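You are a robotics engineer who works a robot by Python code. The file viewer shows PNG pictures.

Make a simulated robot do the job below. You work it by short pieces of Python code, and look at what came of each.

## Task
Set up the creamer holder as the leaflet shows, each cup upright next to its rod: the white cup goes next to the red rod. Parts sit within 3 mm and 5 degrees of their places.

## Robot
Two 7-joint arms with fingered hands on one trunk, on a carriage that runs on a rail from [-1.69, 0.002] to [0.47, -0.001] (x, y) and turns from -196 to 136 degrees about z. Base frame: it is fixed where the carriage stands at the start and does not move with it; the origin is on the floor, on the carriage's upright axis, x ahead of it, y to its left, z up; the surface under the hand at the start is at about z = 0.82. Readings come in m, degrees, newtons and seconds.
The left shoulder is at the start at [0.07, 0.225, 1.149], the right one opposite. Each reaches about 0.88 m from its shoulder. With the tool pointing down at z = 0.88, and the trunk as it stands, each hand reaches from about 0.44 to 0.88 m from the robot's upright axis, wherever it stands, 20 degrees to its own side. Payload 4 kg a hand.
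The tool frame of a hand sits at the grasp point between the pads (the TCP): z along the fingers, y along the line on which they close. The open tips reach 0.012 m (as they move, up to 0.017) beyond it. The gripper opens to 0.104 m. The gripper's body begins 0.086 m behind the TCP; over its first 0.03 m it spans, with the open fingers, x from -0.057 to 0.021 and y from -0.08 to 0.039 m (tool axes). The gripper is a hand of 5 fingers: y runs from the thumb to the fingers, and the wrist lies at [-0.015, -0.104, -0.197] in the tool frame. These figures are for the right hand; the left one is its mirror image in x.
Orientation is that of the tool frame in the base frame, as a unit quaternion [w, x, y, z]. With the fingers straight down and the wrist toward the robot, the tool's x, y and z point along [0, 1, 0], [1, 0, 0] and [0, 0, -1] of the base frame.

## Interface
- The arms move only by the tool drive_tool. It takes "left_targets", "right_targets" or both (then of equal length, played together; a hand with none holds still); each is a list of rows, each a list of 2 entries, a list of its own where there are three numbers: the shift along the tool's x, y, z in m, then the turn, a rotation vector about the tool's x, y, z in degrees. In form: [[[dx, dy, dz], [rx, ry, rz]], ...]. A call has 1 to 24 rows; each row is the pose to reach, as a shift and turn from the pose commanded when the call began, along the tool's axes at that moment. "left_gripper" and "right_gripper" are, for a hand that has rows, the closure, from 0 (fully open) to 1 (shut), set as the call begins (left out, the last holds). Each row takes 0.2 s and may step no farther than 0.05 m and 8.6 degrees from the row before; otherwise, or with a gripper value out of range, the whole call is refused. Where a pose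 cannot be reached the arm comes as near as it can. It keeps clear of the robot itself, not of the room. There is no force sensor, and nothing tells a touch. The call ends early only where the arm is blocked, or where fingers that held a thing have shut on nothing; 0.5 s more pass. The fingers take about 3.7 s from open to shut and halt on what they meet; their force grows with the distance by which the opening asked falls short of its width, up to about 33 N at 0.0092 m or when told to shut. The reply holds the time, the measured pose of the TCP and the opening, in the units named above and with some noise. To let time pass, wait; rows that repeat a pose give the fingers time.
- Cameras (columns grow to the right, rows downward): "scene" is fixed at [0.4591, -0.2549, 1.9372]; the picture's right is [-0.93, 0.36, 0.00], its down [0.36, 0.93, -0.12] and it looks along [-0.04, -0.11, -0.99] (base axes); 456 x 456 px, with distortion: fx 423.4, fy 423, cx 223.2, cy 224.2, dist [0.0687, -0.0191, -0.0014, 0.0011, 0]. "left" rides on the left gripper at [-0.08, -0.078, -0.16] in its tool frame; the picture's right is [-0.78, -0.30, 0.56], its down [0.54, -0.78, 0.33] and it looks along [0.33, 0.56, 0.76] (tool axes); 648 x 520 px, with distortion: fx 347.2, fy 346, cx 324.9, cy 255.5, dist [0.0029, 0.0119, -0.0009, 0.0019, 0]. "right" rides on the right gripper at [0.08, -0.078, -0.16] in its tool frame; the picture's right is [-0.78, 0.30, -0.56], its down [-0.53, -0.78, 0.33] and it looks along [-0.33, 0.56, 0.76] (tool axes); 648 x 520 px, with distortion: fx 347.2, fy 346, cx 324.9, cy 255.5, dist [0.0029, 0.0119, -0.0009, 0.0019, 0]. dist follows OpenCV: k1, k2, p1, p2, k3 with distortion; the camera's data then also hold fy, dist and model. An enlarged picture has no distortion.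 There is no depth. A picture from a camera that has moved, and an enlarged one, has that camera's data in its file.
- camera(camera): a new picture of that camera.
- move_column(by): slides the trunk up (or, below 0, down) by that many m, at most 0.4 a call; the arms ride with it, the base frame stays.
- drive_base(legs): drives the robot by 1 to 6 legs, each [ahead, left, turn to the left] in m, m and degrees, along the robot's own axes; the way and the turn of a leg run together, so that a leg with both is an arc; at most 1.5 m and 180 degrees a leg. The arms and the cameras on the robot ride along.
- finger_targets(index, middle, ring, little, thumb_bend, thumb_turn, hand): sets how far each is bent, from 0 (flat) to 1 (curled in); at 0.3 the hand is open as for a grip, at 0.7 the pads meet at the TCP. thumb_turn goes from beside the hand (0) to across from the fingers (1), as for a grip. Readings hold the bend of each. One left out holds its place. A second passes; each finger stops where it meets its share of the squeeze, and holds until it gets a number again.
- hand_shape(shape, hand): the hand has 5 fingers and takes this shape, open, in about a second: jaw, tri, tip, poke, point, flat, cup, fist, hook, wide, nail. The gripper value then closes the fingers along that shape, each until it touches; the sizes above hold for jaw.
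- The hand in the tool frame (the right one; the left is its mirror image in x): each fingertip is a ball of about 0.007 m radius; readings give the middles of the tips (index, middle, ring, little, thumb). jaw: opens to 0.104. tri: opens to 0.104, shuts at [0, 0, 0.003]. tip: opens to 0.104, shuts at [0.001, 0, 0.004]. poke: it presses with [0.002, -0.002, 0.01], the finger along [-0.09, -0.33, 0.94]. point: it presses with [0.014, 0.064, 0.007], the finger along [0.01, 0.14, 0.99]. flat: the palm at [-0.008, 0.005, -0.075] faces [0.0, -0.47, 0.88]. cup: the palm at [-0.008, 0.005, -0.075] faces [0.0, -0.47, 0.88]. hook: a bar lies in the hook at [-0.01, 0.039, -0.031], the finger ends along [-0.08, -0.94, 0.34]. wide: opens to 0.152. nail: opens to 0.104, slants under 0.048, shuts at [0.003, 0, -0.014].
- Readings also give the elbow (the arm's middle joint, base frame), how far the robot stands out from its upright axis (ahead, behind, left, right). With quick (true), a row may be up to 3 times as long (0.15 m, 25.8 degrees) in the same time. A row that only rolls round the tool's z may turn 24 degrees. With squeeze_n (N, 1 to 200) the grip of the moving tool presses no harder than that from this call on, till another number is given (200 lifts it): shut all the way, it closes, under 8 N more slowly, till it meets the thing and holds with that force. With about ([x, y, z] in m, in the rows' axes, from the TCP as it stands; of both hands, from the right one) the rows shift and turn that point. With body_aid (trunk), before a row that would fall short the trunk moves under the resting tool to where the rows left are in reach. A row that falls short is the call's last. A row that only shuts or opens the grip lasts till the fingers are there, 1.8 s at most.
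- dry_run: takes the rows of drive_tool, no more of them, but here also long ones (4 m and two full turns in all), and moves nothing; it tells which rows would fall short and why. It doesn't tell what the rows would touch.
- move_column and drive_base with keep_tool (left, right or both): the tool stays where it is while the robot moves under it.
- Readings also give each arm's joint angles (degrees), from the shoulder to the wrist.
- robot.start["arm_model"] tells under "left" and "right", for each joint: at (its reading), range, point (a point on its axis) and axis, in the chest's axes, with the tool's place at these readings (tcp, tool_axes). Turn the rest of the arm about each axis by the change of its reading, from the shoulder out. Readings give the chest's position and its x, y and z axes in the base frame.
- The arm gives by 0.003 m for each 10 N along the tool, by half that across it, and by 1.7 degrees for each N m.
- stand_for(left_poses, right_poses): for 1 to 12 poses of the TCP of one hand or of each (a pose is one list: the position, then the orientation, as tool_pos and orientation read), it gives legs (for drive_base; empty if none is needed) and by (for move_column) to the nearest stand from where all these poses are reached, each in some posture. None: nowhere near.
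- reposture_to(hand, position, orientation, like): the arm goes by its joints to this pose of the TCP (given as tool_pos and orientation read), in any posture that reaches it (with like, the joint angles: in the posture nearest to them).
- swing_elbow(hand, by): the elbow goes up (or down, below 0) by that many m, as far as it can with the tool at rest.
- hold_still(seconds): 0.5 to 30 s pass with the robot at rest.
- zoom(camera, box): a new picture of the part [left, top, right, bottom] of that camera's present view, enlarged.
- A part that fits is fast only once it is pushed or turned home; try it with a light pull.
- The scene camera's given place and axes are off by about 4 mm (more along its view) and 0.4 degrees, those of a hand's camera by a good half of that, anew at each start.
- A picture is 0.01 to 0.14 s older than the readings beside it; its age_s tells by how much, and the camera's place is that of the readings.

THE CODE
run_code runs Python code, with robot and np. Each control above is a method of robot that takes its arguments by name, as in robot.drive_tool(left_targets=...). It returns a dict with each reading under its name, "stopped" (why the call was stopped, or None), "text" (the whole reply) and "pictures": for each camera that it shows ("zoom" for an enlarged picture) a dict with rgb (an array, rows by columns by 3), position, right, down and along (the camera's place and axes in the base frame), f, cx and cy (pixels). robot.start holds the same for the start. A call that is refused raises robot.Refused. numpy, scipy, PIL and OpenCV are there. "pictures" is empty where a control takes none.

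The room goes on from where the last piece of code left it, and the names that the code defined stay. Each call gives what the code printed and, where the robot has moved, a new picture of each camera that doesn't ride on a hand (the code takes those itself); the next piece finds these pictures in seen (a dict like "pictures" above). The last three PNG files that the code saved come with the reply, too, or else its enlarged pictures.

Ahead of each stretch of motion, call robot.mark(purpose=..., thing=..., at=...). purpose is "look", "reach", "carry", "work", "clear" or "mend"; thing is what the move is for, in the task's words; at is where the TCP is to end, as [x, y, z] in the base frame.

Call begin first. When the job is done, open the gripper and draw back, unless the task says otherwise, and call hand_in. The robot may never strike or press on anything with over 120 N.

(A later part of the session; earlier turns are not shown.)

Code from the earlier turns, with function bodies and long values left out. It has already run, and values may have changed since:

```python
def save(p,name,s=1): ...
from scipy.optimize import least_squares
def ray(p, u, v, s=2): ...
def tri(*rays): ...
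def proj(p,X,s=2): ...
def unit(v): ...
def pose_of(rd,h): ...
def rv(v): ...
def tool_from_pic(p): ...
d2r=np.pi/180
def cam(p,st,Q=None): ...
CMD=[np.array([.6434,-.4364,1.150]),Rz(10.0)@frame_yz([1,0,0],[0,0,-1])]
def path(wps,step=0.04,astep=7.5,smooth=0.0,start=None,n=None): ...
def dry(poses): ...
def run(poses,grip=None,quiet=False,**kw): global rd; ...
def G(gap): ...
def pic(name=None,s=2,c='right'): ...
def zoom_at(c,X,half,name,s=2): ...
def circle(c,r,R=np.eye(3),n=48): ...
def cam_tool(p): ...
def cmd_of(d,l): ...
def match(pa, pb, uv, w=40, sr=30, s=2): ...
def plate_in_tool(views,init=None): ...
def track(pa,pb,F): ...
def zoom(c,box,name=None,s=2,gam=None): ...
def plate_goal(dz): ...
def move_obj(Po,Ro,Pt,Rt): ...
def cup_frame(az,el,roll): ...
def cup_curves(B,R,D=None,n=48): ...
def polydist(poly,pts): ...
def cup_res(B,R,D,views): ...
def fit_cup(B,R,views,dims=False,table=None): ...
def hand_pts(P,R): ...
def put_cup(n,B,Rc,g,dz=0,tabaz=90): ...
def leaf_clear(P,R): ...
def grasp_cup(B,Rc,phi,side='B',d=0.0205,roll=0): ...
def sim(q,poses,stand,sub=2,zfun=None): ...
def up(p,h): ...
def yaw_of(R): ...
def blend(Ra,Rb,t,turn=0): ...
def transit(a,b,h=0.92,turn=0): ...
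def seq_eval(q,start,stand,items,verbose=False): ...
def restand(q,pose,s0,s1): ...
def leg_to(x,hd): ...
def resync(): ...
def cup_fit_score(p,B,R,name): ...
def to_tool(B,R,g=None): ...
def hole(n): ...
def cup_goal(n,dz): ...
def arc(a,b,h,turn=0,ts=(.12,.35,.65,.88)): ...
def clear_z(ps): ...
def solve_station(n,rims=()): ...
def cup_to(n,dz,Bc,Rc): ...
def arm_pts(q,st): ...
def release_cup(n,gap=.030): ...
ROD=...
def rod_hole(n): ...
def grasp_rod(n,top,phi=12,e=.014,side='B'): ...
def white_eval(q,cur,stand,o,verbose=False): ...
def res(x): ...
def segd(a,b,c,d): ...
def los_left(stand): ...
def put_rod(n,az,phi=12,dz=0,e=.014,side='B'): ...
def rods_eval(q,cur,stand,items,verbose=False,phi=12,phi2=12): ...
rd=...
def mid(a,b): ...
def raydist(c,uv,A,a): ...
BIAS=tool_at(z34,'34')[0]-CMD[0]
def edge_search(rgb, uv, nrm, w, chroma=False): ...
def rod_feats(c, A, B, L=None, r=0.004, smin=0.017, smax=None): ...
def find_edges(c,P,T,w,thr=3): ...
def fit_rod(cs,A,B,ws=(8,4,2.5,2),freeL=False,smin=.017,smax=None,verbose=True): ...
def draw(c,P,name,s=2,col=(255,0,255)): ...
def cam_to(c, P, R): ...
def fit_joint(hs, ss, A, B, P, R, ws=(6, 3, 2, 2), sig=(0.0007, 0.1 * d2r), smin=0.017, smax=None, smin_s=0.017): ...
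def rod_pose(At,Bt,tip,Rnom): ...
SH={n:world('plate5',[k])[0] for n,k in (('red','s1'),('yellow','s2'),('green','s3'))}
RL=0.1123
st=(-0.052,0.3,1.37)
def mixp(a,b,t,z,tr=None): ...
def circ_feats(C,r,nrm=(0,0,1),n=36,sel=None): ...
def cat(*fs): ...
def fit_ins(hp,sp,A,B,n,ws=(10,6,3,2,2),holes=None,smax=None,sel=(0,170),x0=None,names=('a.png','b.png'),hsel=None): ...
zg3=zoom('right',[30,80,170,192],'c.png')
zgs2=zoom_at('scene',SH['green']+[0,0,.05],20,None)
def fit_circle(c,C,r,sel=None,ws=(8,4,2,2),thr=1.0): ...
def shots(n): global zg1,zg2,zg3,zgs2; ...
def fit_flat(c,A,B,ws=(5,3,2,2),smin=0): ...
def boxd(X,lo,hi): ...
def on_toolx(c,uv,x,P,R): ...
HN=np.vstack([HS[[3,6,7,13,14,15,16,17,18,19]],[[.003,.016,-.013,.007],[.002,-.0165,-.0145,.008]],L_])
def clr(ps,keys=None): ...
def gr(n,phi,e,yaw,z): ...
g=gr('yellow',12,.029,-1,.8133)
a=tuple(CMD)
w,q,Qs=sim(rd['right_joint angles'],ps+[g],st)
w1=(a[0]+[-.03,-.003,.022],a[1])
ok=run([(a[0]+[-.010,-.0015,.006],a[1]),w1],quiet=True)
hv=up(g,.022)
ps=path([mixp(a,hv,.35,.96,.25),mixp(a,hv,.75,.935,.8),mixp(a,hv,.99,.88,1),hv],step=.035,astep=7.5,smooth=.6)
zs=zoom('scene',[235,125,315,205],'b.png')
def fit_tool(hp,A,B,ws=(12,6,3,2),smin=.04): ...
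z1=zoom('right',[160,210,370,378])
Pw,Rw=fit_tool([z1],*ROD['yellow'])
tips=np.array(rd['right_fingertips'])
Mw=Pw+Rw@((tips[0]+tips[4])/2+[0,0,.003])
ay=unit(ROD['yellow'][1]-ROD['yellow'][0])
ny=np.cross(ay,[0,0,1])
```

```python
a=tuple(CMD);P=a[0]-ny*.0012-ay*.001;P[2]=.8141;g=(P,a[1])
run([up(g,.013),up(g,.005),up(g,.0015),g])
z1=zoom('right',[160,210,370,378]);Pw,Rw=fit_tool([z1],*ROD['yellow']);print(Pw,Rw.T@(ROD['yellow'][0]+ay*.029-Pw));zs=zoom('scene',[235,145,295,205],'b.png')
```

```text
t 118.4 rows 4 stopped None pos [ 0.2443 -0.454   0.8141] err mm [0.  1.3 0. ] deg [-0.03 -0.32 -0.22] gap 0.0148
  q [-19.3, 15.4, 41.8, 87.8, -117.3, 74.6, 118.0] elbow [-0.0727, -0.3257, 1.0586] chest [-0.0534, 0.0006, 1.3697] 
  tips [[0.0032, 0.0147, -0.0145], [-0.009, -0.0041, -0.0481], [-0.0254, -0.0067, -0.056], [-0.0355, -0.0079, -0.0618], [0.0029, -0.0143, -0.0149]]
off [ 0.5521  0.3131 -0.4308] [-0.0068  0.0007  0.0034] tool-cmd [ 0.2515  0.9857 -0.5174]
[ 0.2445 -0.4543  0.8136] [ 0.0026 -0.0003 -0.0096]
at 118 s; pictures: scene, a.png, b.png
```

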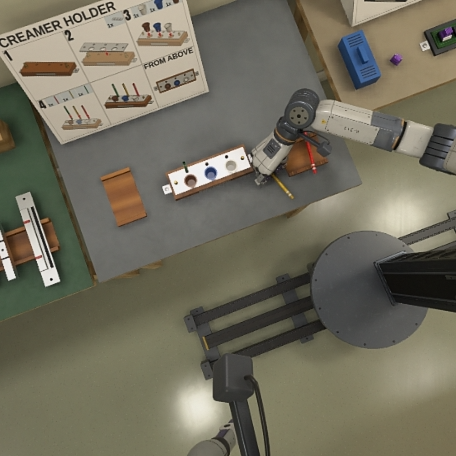

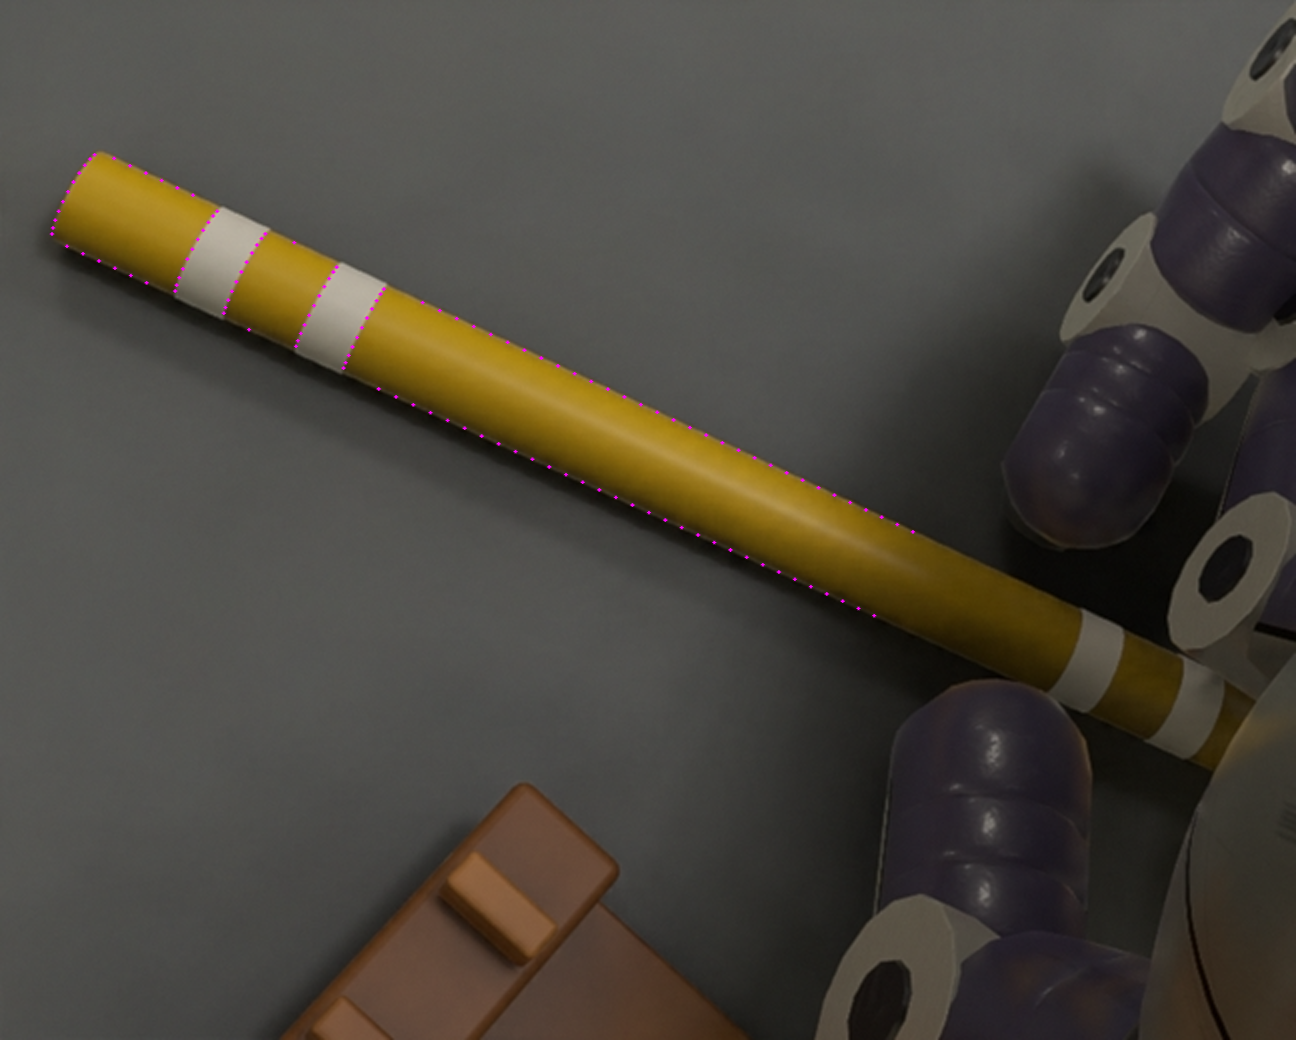

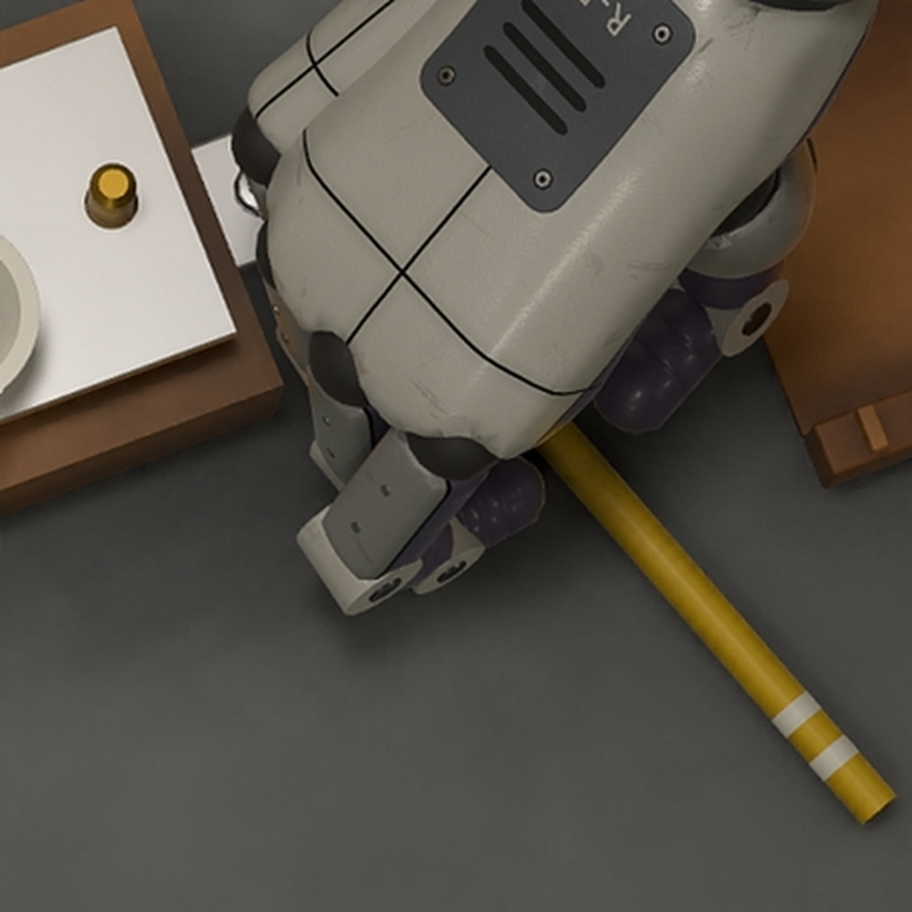

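```python
run([tuple(CMD)],grip=1.0,squeeze_n=5)
tgt=put_rod('yellow',188,12,-.0015,.029)
if rd['right_finger_gap']>.002:
    robot.mark(purpose='carry',thing='yellow rod',at=[float(v) for v in tgt[0]])
    g0=tuple(CMD);run([up(g0,h) for h in (.006,.014,.022,.030,.038)])
p2=pic('a.png');zg1=zoom('right',[135,205,275,317]);zg2=zoom('right',[240,240,400,368],'b.png');zgs=zoom('scene',[245,140,310,205],'c.png')
```

```text
t 119.8 rows 1 stopped None pos [ 0.2443 -0.4539  0.8146] err mm [0.  1.4 0.5] deg [-0.03 -0.32 -0.22] gap 0.0032
  q [-19.3, 15.4, 41.8, 87.8, -117.3, 74.6, 118.1] elbow [-0.0727, -0.3257, 1.0586] chest [-0.0535, 0.0008, 1.3697] 
  tips [[0.0041, 0.0074, -0.0144], [-0.0087, -0.004, -0.0509], [-0.025, -0.0072, -0.0599], [-0.0363, -0.008, -0.0649], [0.0034, -0.0121, -0.0145]]
t 121.2 rows 5 stopped None pos [ 0.2435 -0.4552  0.8526] err mm [-0.8  0.1  0.5] deg [-0.04 -0.31 -0.31] gap 0.0031
  q [-21.3, 16.2, 43.1, 94.8, -116.6, 78.0, 123.3] elbow [-0.0873, -0.3324, 1.0639] chest [-0.0534, 0.0006, 1.3697] 
  tips [[0.0041, 0.0074, -0.0144], [-0.0081, -0.0024, -0.0536], [-0.025, -0.006, -0.0615], [-0.0358, -0.0065, -0.0668], [0.0027, -0.0114, -0.0161]]
at 121 s; pictures: scene, a.png, b.png, c.png
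```

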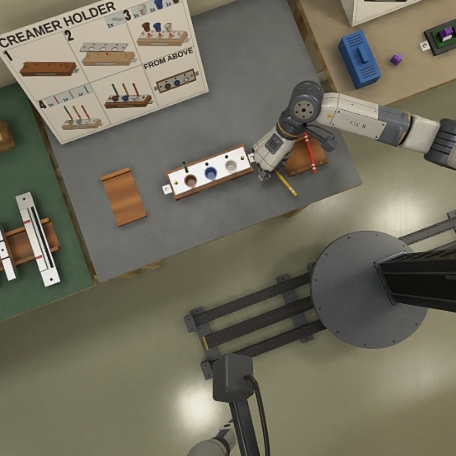

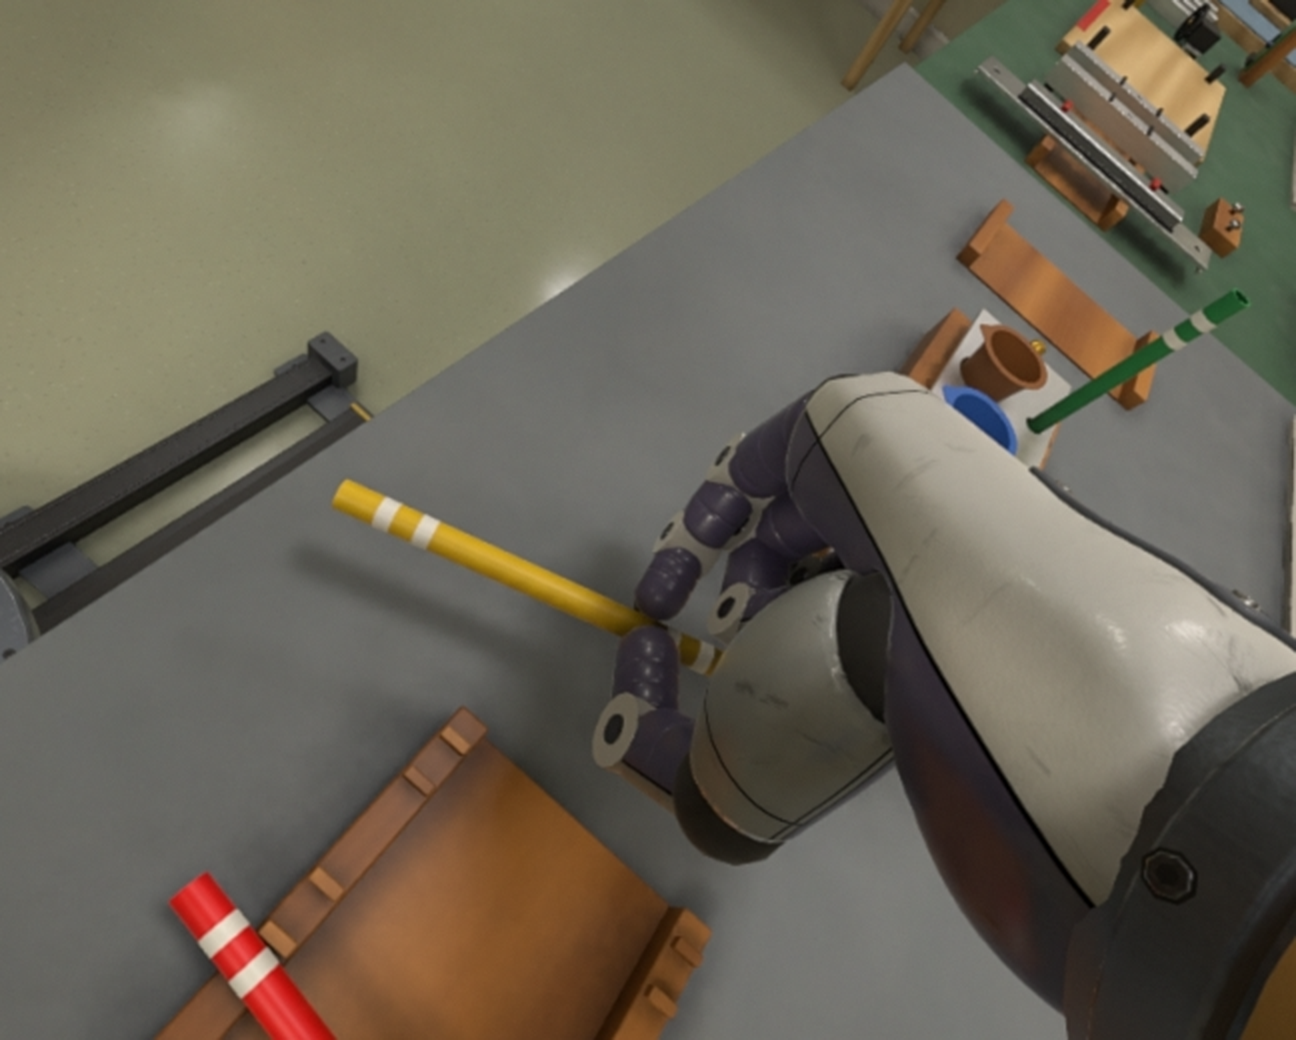

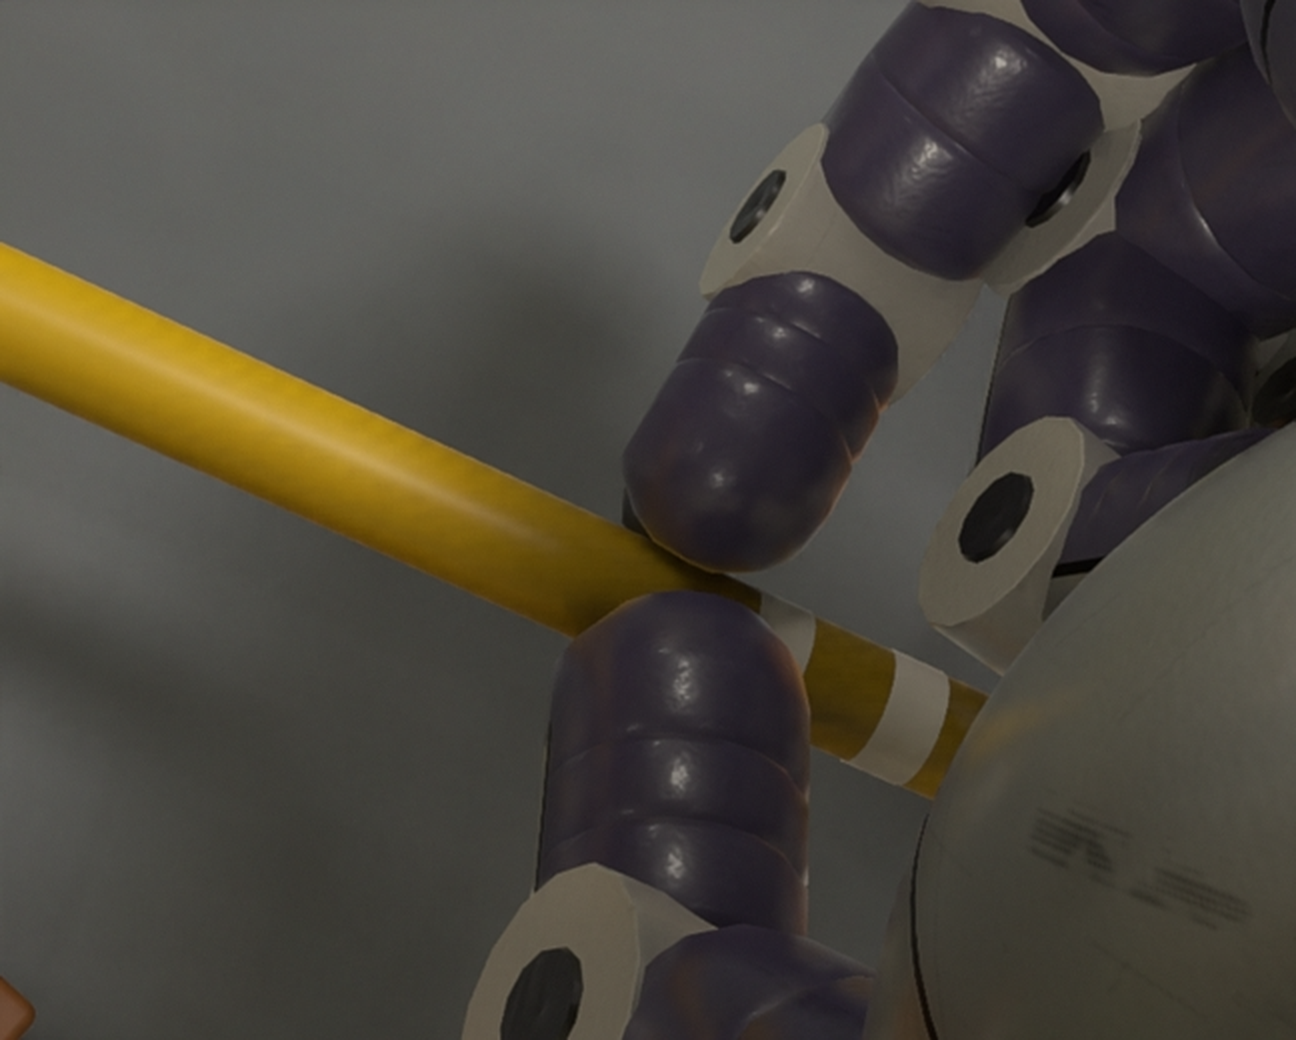

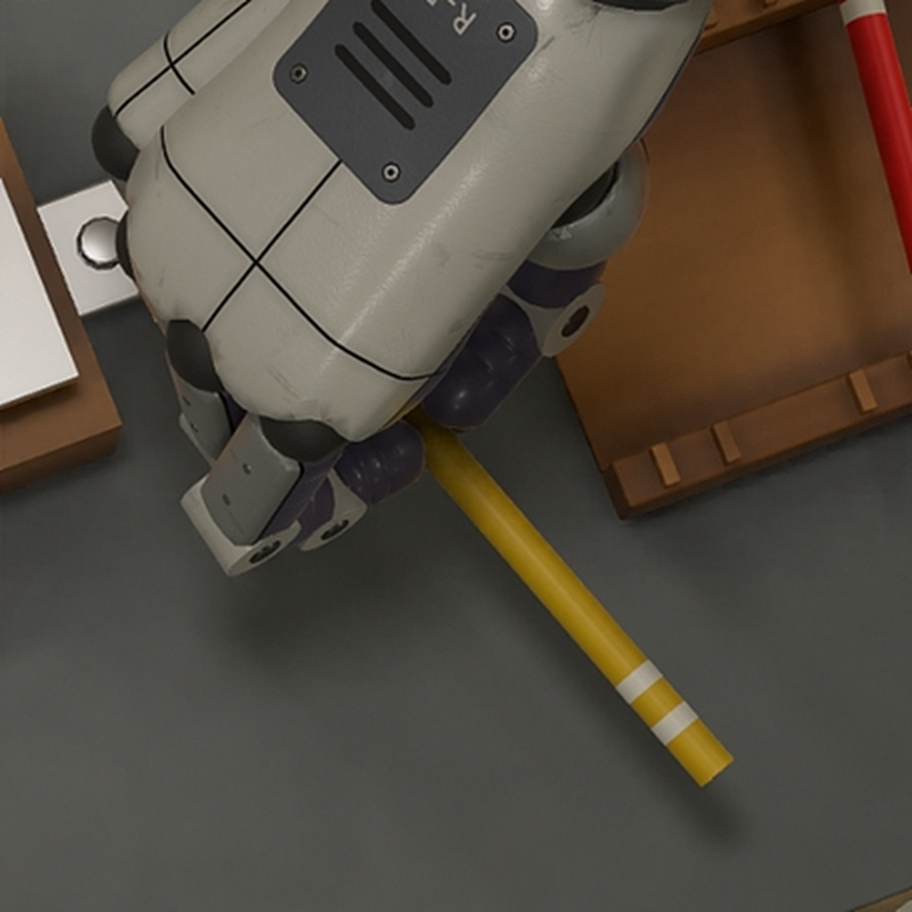

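```python
Pt,Rt=tool_from_pic(zg1);Pt=(Pt+pose_of(rd,'right')[0]+CMD[0]+BIAS)/3
B0,e=tri(ray(cam_to(cam_tool(p2),Pt,Rt),340,493),ray(cam(zgs,'scene'),718,774));print(B0,e)
Bt=Rt.T@(B0-Pt);At=Bt+unit(np.array([.003,-.0022,-.0093])-Bt)*RL
cs=[cam_tool(zg1),cam_tool(zg2)];cS=cam(zgs,'scene')
At,Bt=fit_joint(cs,[cS],At,Bt,Pt,Rt,ws=(10,6,3,2,2),smin=.009,smin_s=.04)
draw(cs[0],rod_feats(cs[0],At,Bt,r=.00386)[0],'a.png');draw(cs[1],rod_feats(cs[1],At,Bt,r=.00386,smin=.009)[0],'b.png')
a=tuple(CMD)
for az in (186,192,198):
    Rn=put_rod('yellow',az,12)[1]
    hov=rod_pose(At,Bt,SH['yellow']+[0,0,.004]-BIAS,Rn);fin=up(hov,-.033)
    ps=path([mixp(a,hov,.03,.90,.08),mixp(a,hov,.25,.96,.4),mixp(a,hov,.6,.985,.8),mixp(a,hov,.97,.98,1),hov],step=.03,astep=7,smooth=.7)
    w,q,Qs=sim(rd['right_joint angles'],ps+[fin],st);print(az,len(ps),w,q.round(),'leaf',leaf_clear(*fin).min().round(3),clr(ps+[fin]))
for P,R in ps: print(P,'tip',P+R@Bt)
```

```text
[ 0.2142 -0.3759  0.8594] [0.0002, 0.0002]
A [-0.0259 -0.0017 -0.0148] B [ 0.0835 -0.0042  0.0094] dir [ 0.9762 -0.0227  0.2159] L 0.11211 r [3.9015 3.8894] off [ 0.2882  0.5762 -0.0891] [-0.0159 -0.0048 -0.0588] med 0.11
186 19 20.69904485567828 [  6.  32.  41.  42. -81.  94. -13.] leaf 0.105 {'cups': (25.1, 19, 'iDIP'), 'table': (13.9, 19, 'cam')}
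192 20 14.865371525350852 [ 12.  37.  36.  30. -83. 100. -19.] leaf 0.085 {'cups': (25.1, 20, 'iDIP'), 'table': (13.9, 20, 'cam')}
198 20 -1 [ 29.  45.  20.   2. -84. 106. -34.] leaf 0.066 {'cups': (25.1, 20, 'iDIP'), 'table': (13.9, 20, 'cam')}
[ 0.2458 -0.456   0.8664] tip [ 0.2135 -0.3785  0.8719]
[ 0.2495 -0.4577  0.8918] tip [ 0.2123 -0.3822  0.8918]
[ 0.2548 -0.4602  0.9085] tip [ 0.213  -0.3875  0.9021]
[ 0.2611 -0.4632  0.92  ] tip [ 0.2153 -0.3938  0.9068]
[ 0.2675 -0.4662  0.9308] tip [ 0.2186 -0.4008  0.9105]
[ 0.2739 -0.4692  0.9415] tip [ 0.2227 -0.4083  0.9141]
[ 0.2804 -0.4723  0.9519] tip [ 0.2279 -0.4163  0.9174]
[ 0.2876 -0.4757  0.9598] tip [ 0.2347 -0.4249  0.9185]
[ 0.2955 -0.4794  0.9645] tip [ 0.2432 -0.4342  0.9165]
[ 0.3036 -0.4832  0.9682] tip [ 0.2529 -0.4438  0.9138]
[ 0.3118 -0.4871  0.9718] tip [ 0.2636 -0.4536  0.9115]
[ 0.32   -0.4909  0.9754] tip [ 0.2752 -0.4633  0.9097]
[ 0.3282 -0.4948  0.979 ] tip [ 0.2877 -0.4731  0.9085]
[ 0.3369 -0.4989  0.9822] tip [ 0.3015 -0.483   0.9076]
[ 0.3489 -0.5045  0.9838] tip [ 0.3192 -0.4941  0.9057]
[ 0.3648 -0.512   0.983 ] tip [ 0.3416 -0.5069  0.9024]
[ 0.3818 -0.52    0.9812] tip [ 0.3654 -0.5197  0.8987]
[ 0.3964 -0.5268  0.9743] tip [ 0.3859 -0.5302  0.8909]
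[ 0.4046 -0.5307  0.9544] tip [ 0.3965 -0.5354  0.8708]
[ 0.4069 -0.5318  0.941 ] tip [ 0.3992 -0.5367  0.8574]
at 121 s; pictures: a.png, b.png
```

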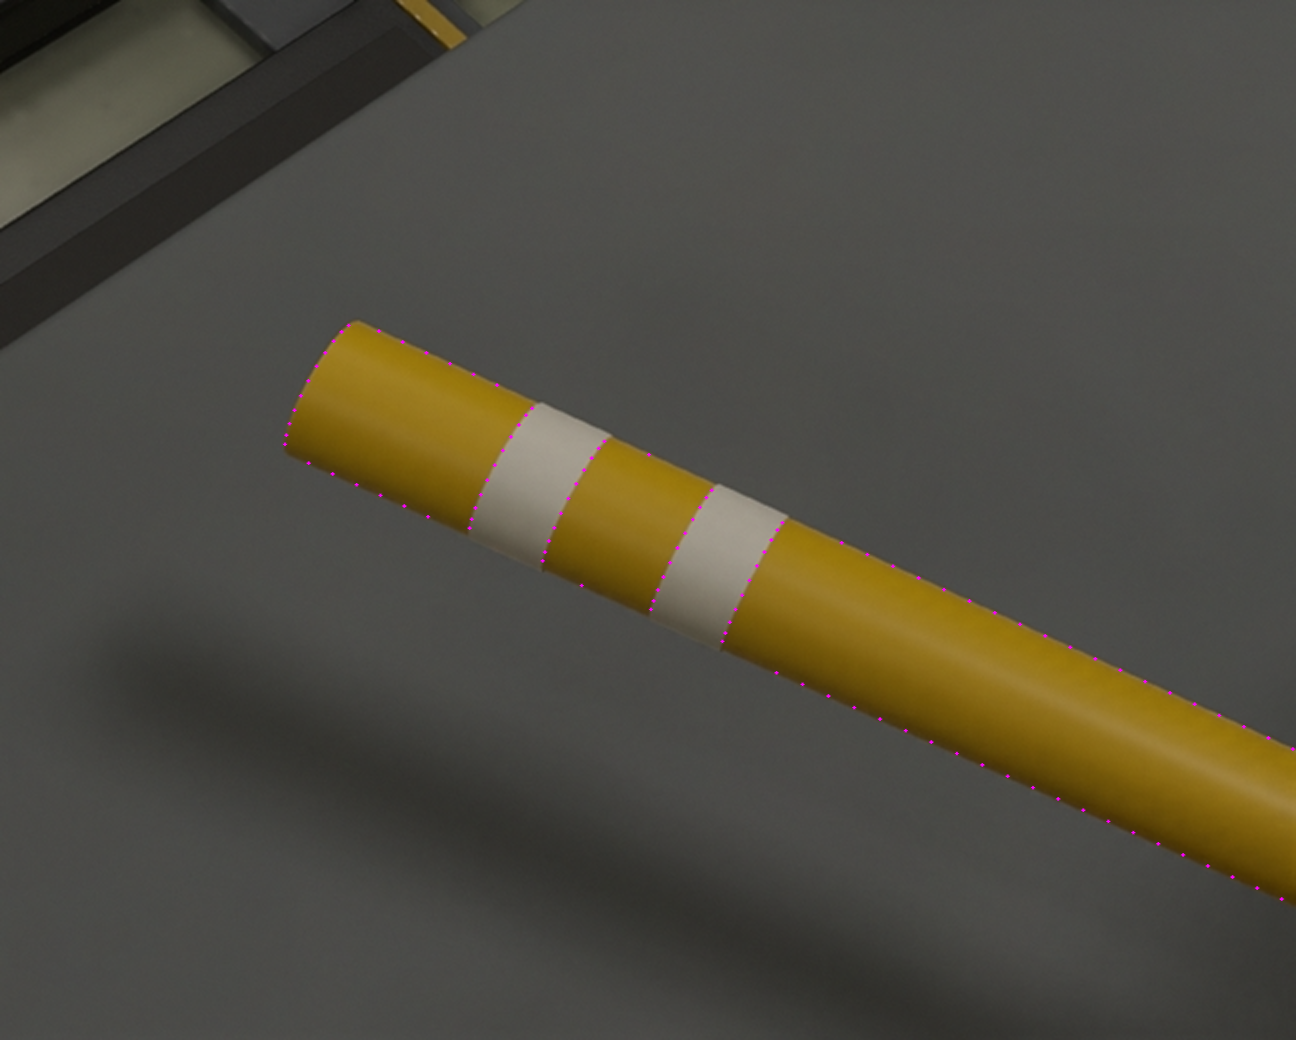

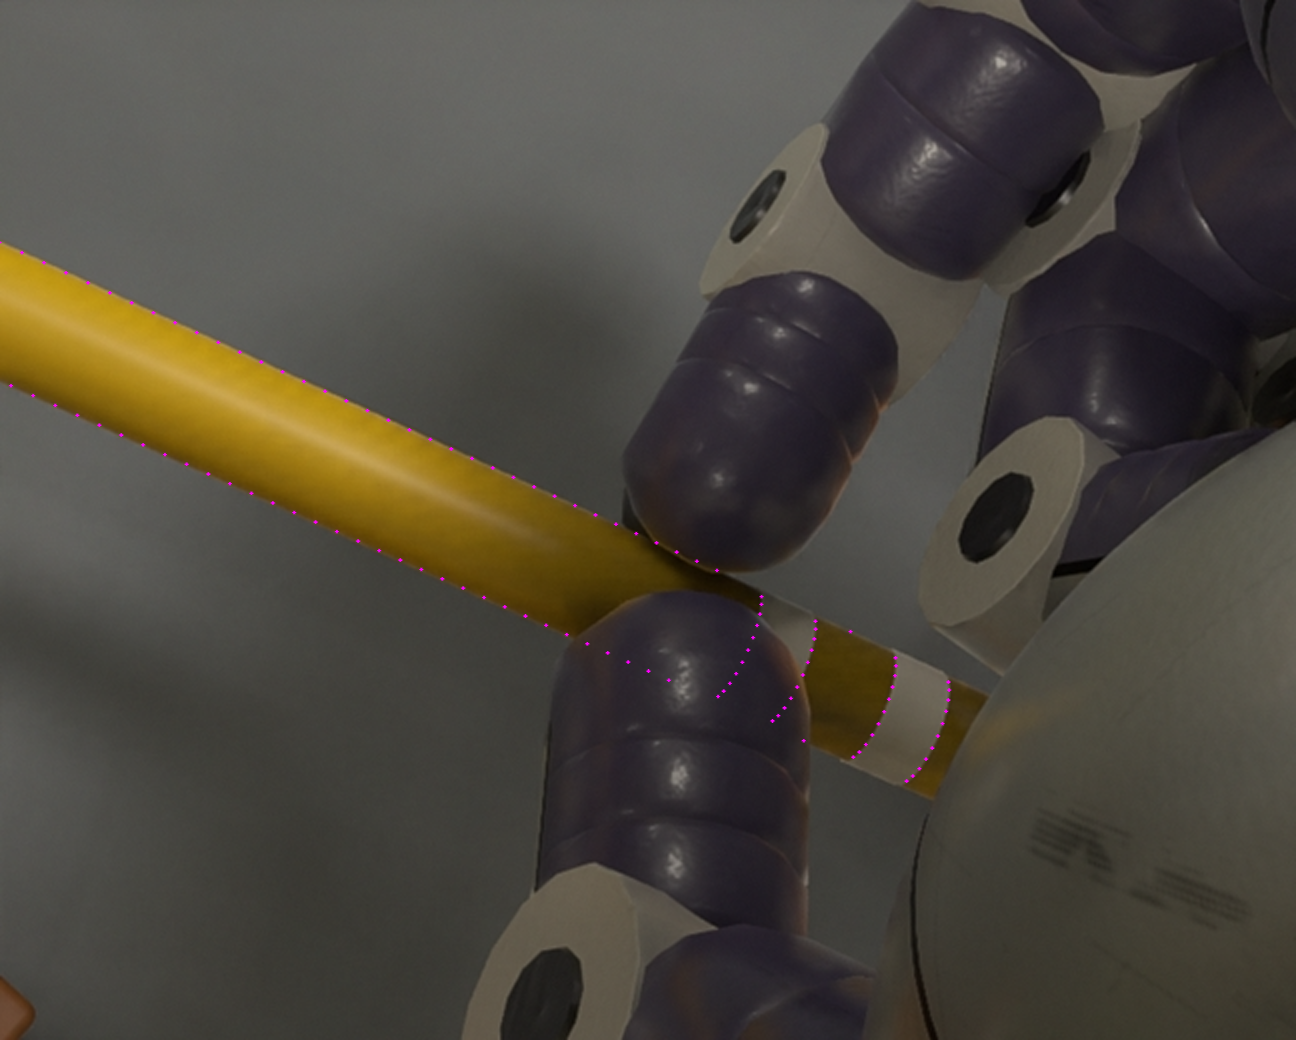

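```python
Rn=put_rod('yellow',186,12)[1];BIAS=np.array([-.0003,.0003,-.0003])
hov=rod_pose(At,Bt,SH['yellow']+[0,0,.0035]-BIAS,Rn)
ps=path([mixp(a,hov,.03,.90,.08),mixp(a,hov,.25,.96,.4),mixp(a,hov,.6,.985,.8),mixp(a,hov,.97,.98,1),hov],step=.03,astep=7,smooth=.7)
ps=ps[:-1]+[up(hov,.003),hov]
run(ps)
def shots(n,b1=[115,195,255,307],b3=[40,50,220,194]):
    global zg1,zg2,zg3,zgs2
    zg1=zoom('right',b1);zg2=zoom('right',[240,240,400,368]);zg3=zoom('right',b3);zgs2=zoom_at('scene',SH[n]+[0,0,.05],20,None)
shots('yellow');p=pic('c.png')
m=fit_ins([zg1,zg2,zg3],[zgs2],At,Bt,'yellow',holes=['yellow','red'],hsel=(100,300))
```

```text
t 125.5 rows 20 stopped None pos [ 0.408  -0.5326  0.943 ] err mm [0.2 0.6 1.9] deg [0.03 0.07 0.22] gap 0.0031
  q [2.3, 31.2, 42.2, 52.2, -78.8, 93.6, -5.2] elbow [0.0454, -0.4098, 1.0869] chest [-0.0536, 0.0007, 1.3695] 
  tips [[0.004, 0.0062, -0.0143], [-0.0081, -0.0024, -0.0536], [-0.025, -0.006, -0.0615], [-0.0358, -0.0065, -0.0668], [0.003, -0.0118, -0.0143]]
At [-0.026  -0.003  -0.0145] Bt [ 0.0834 -0.0023  0.0104] L 0.11224 r [3.8767 3.7835 4.5721 4.76  ] 
off [-0.3954  0.4049 -0.3363] [ 0.005  -0.1414 -0.0835] dh [0.048  0.1552] tool-cmd [-1.1035  0.7815  0.0253]
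tip-hole mm [-0.0236  2.1875  3.7146] top-hole [ -0.355   -0.9668 115.9113]
at 126 s; pictures: scene, c.png, a.png, b.png
```

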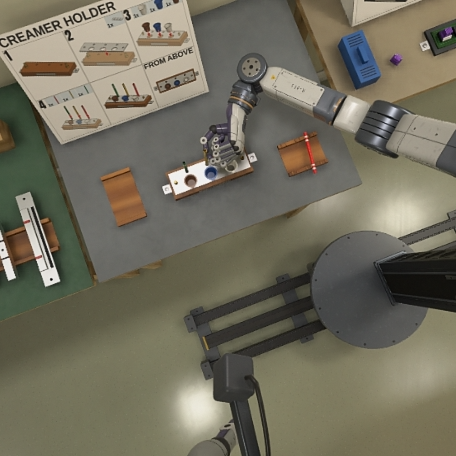

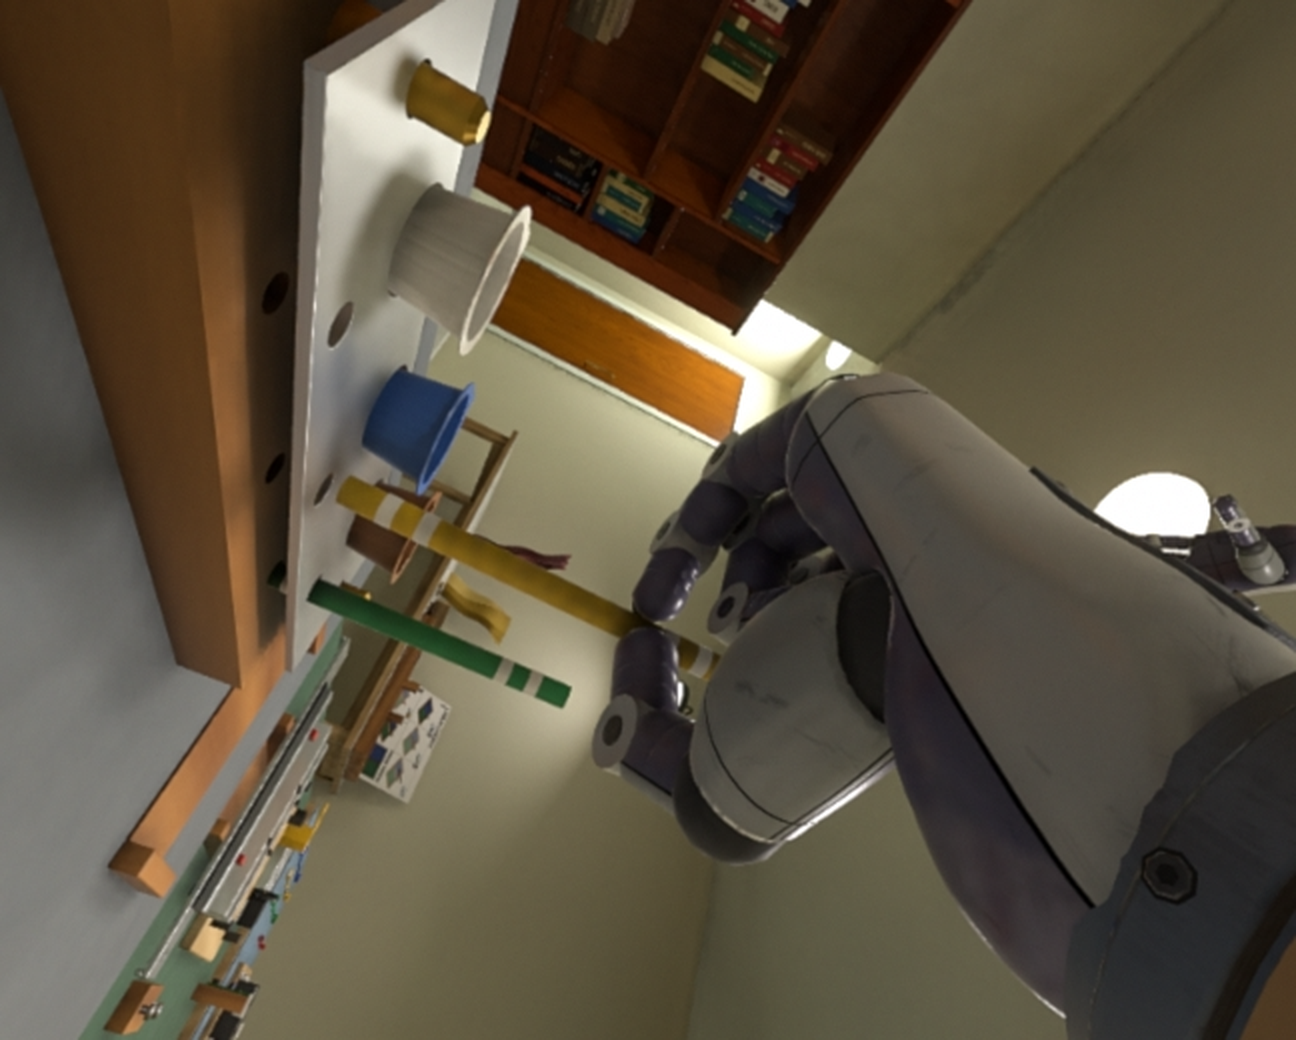

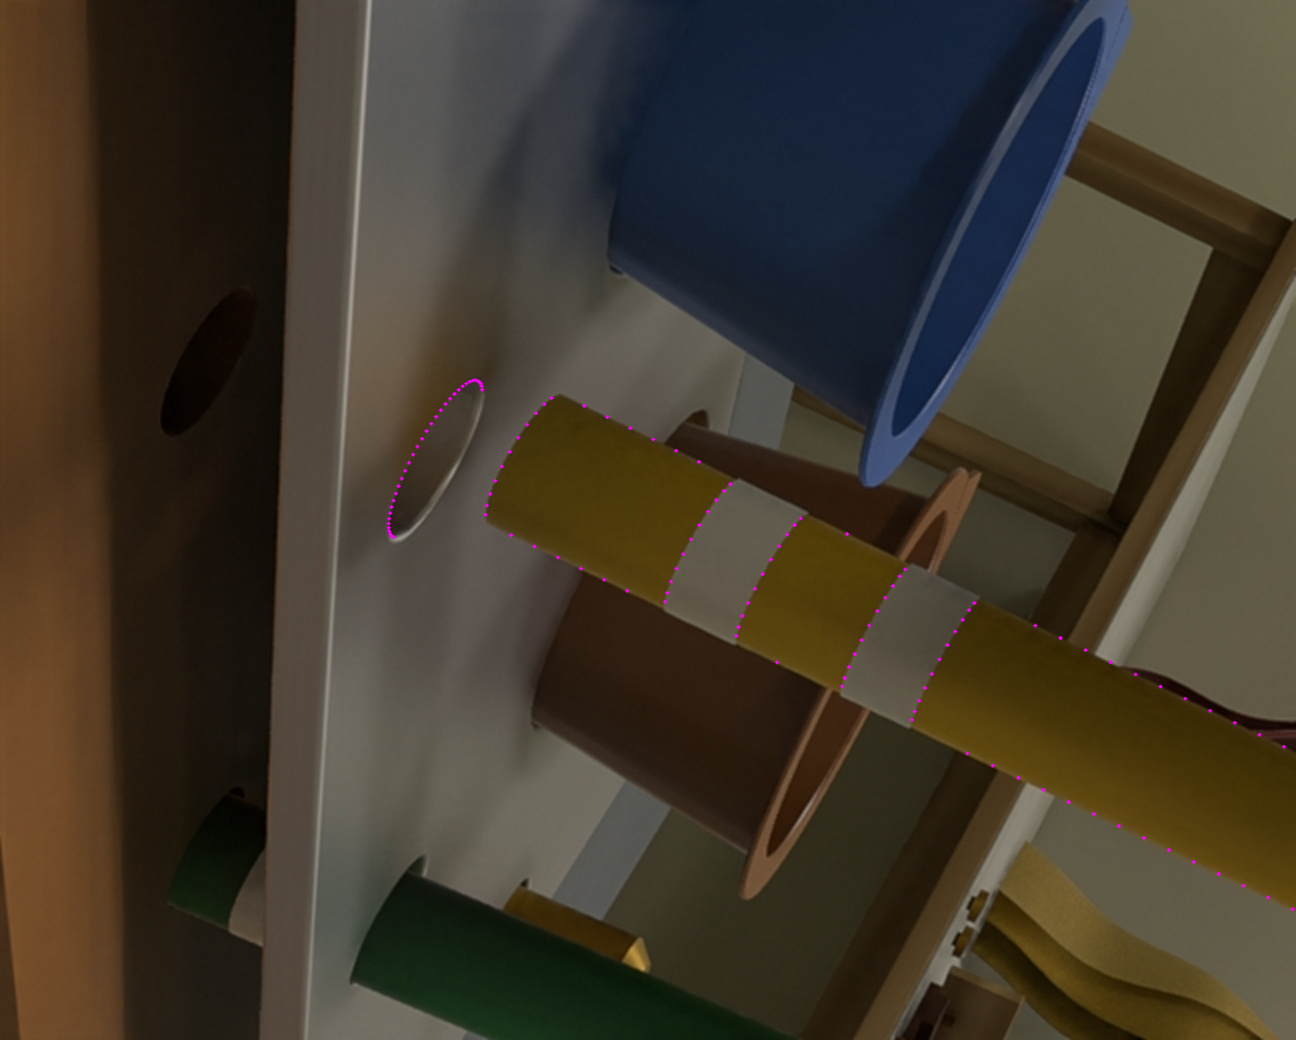

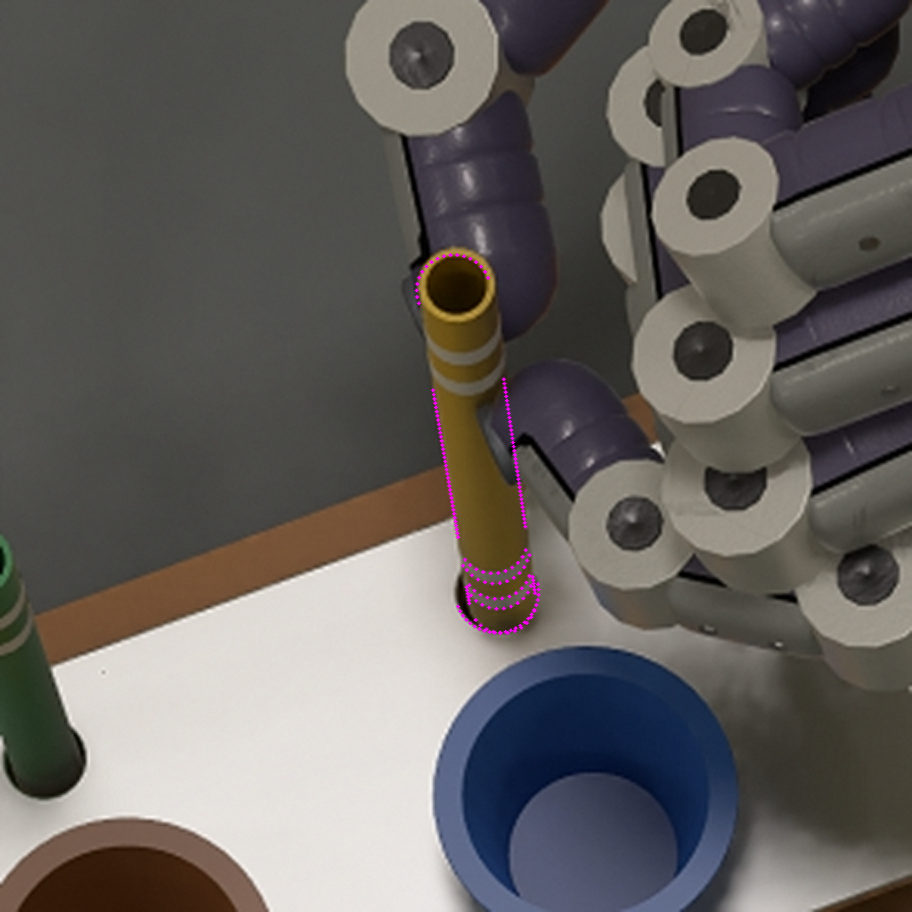

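```python
def aim(m,tip):
    a=unit(m['Bw']-m['Aw']);ax=np.cross(a,[0,0,-1.]);D=rv(ax)
    return np.array(tip)+D@(CMD[0]-m['Bw']),D@CMD[1]
t=aim(m,m['H']+[0,-.0003,.0013]);a=tuple(CMD)
run([mixp(a,t,.7,(a[0][2]+t[0][2])/2),t])
shots('yellow');m=fit_ins([zg1,zg2,zg3],[zgs2],m['At'],m['Bt'],'yellow',holes=['yellow','red'],hsel=(100,300))
```

```text
t 126.3 rows 2 stopped None pos [ 0.4072 -0.5329  0.9378] err mm [-0.8  0.4 -0.8] deg [-0.25  0.04  0.18] gap 0.0033
  q [2.0, 31.2, 41.8, 52.8, -79.5, 92.8, -6.1] elbow [0.0428, -0.4102, 1.0869] chest [-0.0533, 0.0005, 1.3695] 
  tips [[0.004, 0.0062, -0.0143], [-0.0081, -0.0024, -0.0536], [-0.025, -0.006, -0.0615], [-0.0358, -0.0065, -0.0668], [0.003, -0.0118, -0.0143]]
At [-0.0259 -0.0032 -0.0147] Bt [ 0.0835 -0.0023  0.0101] L 0.11215 r [3.8672 3.8332 4.521  4.6449] 
off [0.0092 0.4762 0.1829] [-0.1663  0.0247 -0.0397] dh [0.1014 0.0858] tool-cmd [-0.7102  0.5914 -0.6368]
tip-hole mm [ 0.2646 -0.6554  0.6875] top-hole [  0.0595  -0.5148 112.8328]
at 126 s; pictures: scene, a.png, b.png
```

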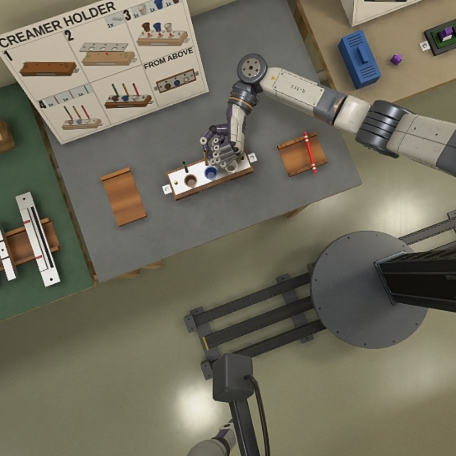

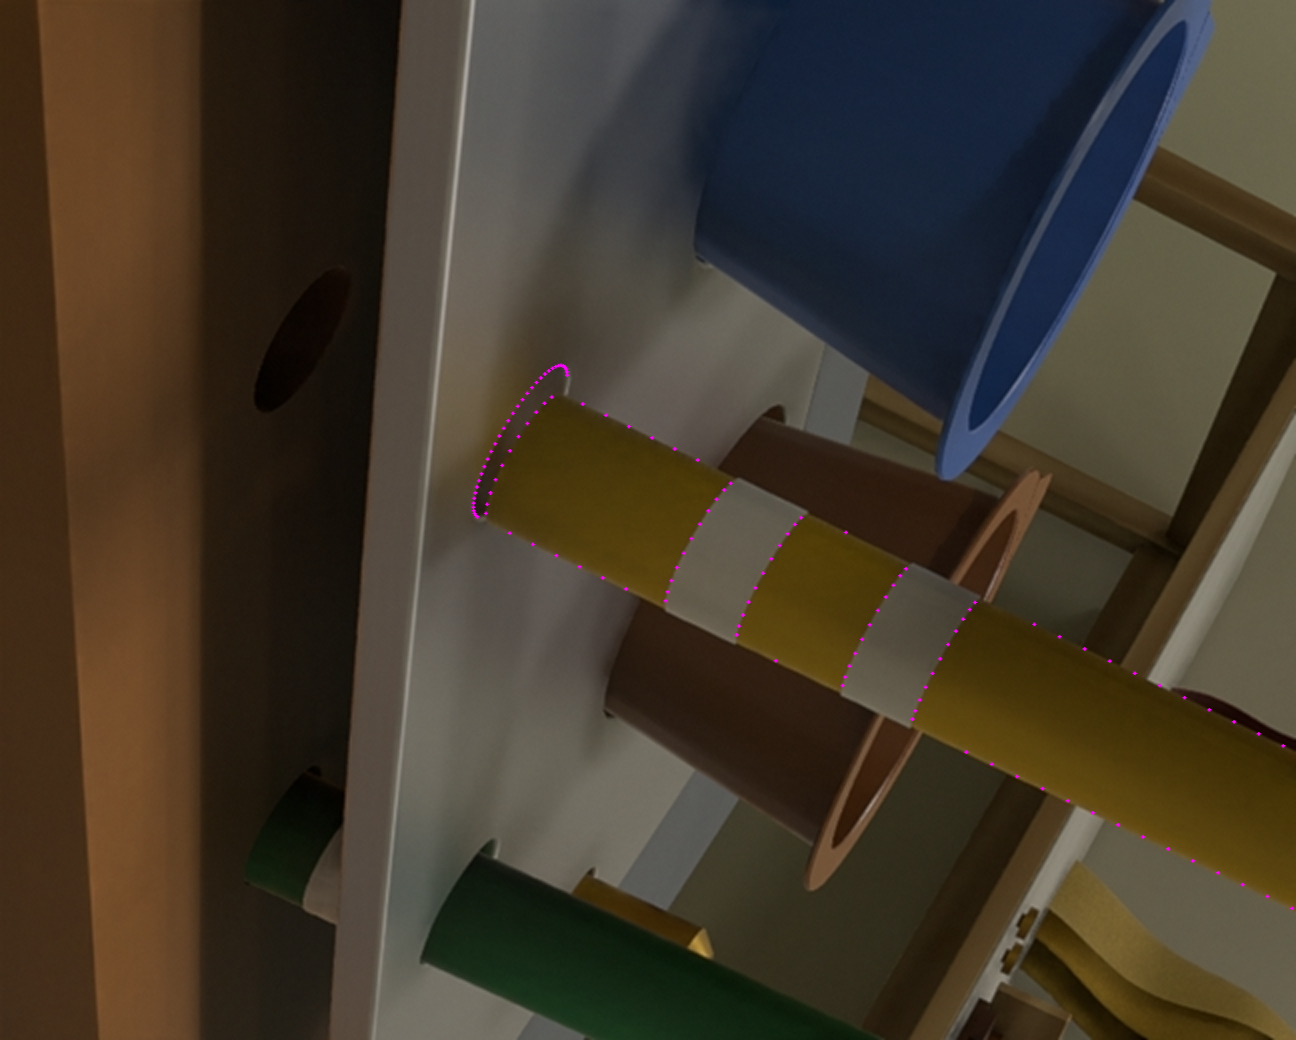

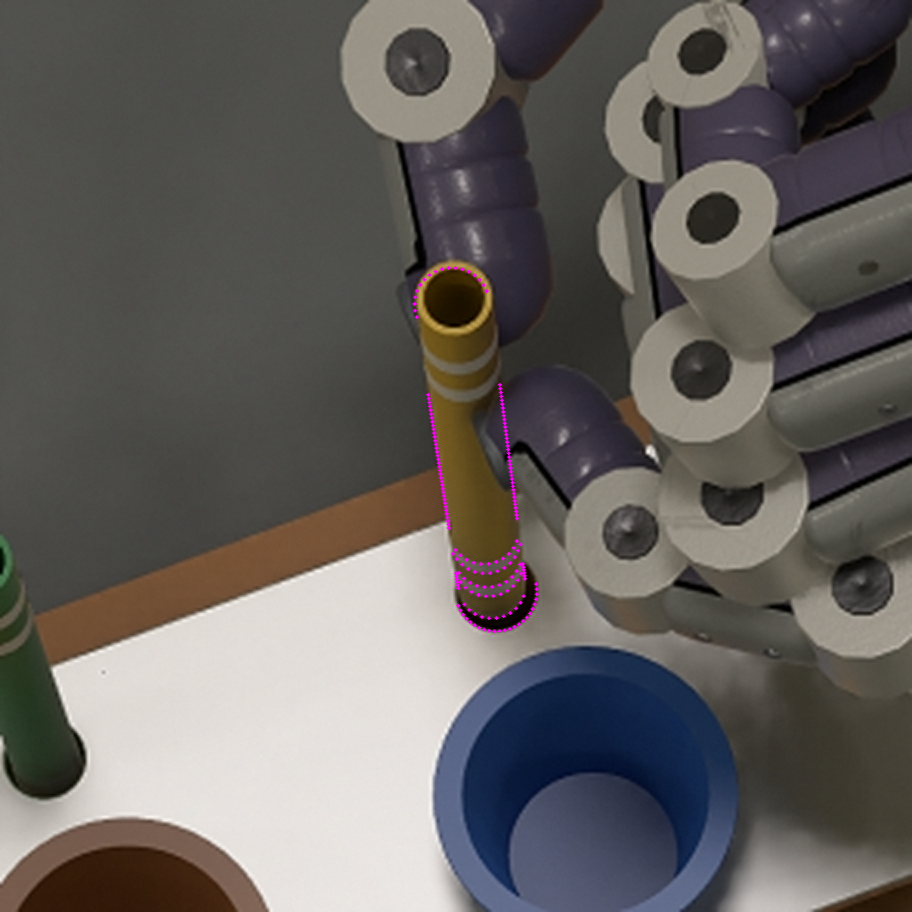

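```python
a=tuple(CMD);c=np.array([-.0002,.00045,0])
run([(a[0]+c*k+[0,0,-d],a[1]) for k,d in ((1,.0001),(1,.0015),(1,.004),(.9,.008),(.8,.0115))])
shots('yellow');save(np.clip((zg1['rgb']/255.)**.6*290,0,255),'c.png',2)
m=fit_ins([zg1,zg2,zg3],[zgs2],m['At'],m['Bt'],'yellow',holes=['yellow','red'],hsel=(100,300),smax=.099,ws=(6,3,2,2))
```

```text
t 127.6 rows 5 stopped None pos [ 0.408  -0.5334  0.9277] err mm [ 0.1 -0.4  0.6] deg [ 0.08 -0.11  0.15] gap 0.0036
  q [2.8, 31.5, 41.2, 49.8, -79.6, 92.9, -8.4] elbow [0.0463, -0.4122, 1.0865] chest [-0.0533, 0.0005, 1.3695] 
  tips [[0.0046, 0.007, -0.0137], [-0.0081, -0.0024, -0.0536], [-0.025, -0.006, -0.0615], [-0.0358, -0.0065, -0.0668], [0.003, -0.0118, -0.0143]]
At [-0.0259 -0.0031 -0.0151] Bt [ 0.0832 -0.0012  0.0103] L 0.11206 r [3.8658 3.8251 4.573  4.7113] 
off [-0.2482  0.6606 -0.0603] [-0.13   -0.0808  0.1307] dh [0.0977 0.1093] tool-cmd [-0.8291  0.4973 -0.2205]
tip-hole mm [  0.054    0.7784 -10.2295] top-hole [ -0.5978  -0.3149 101.8233]
at 128 s; pictures: scene, c.png, a.png, b.png
```

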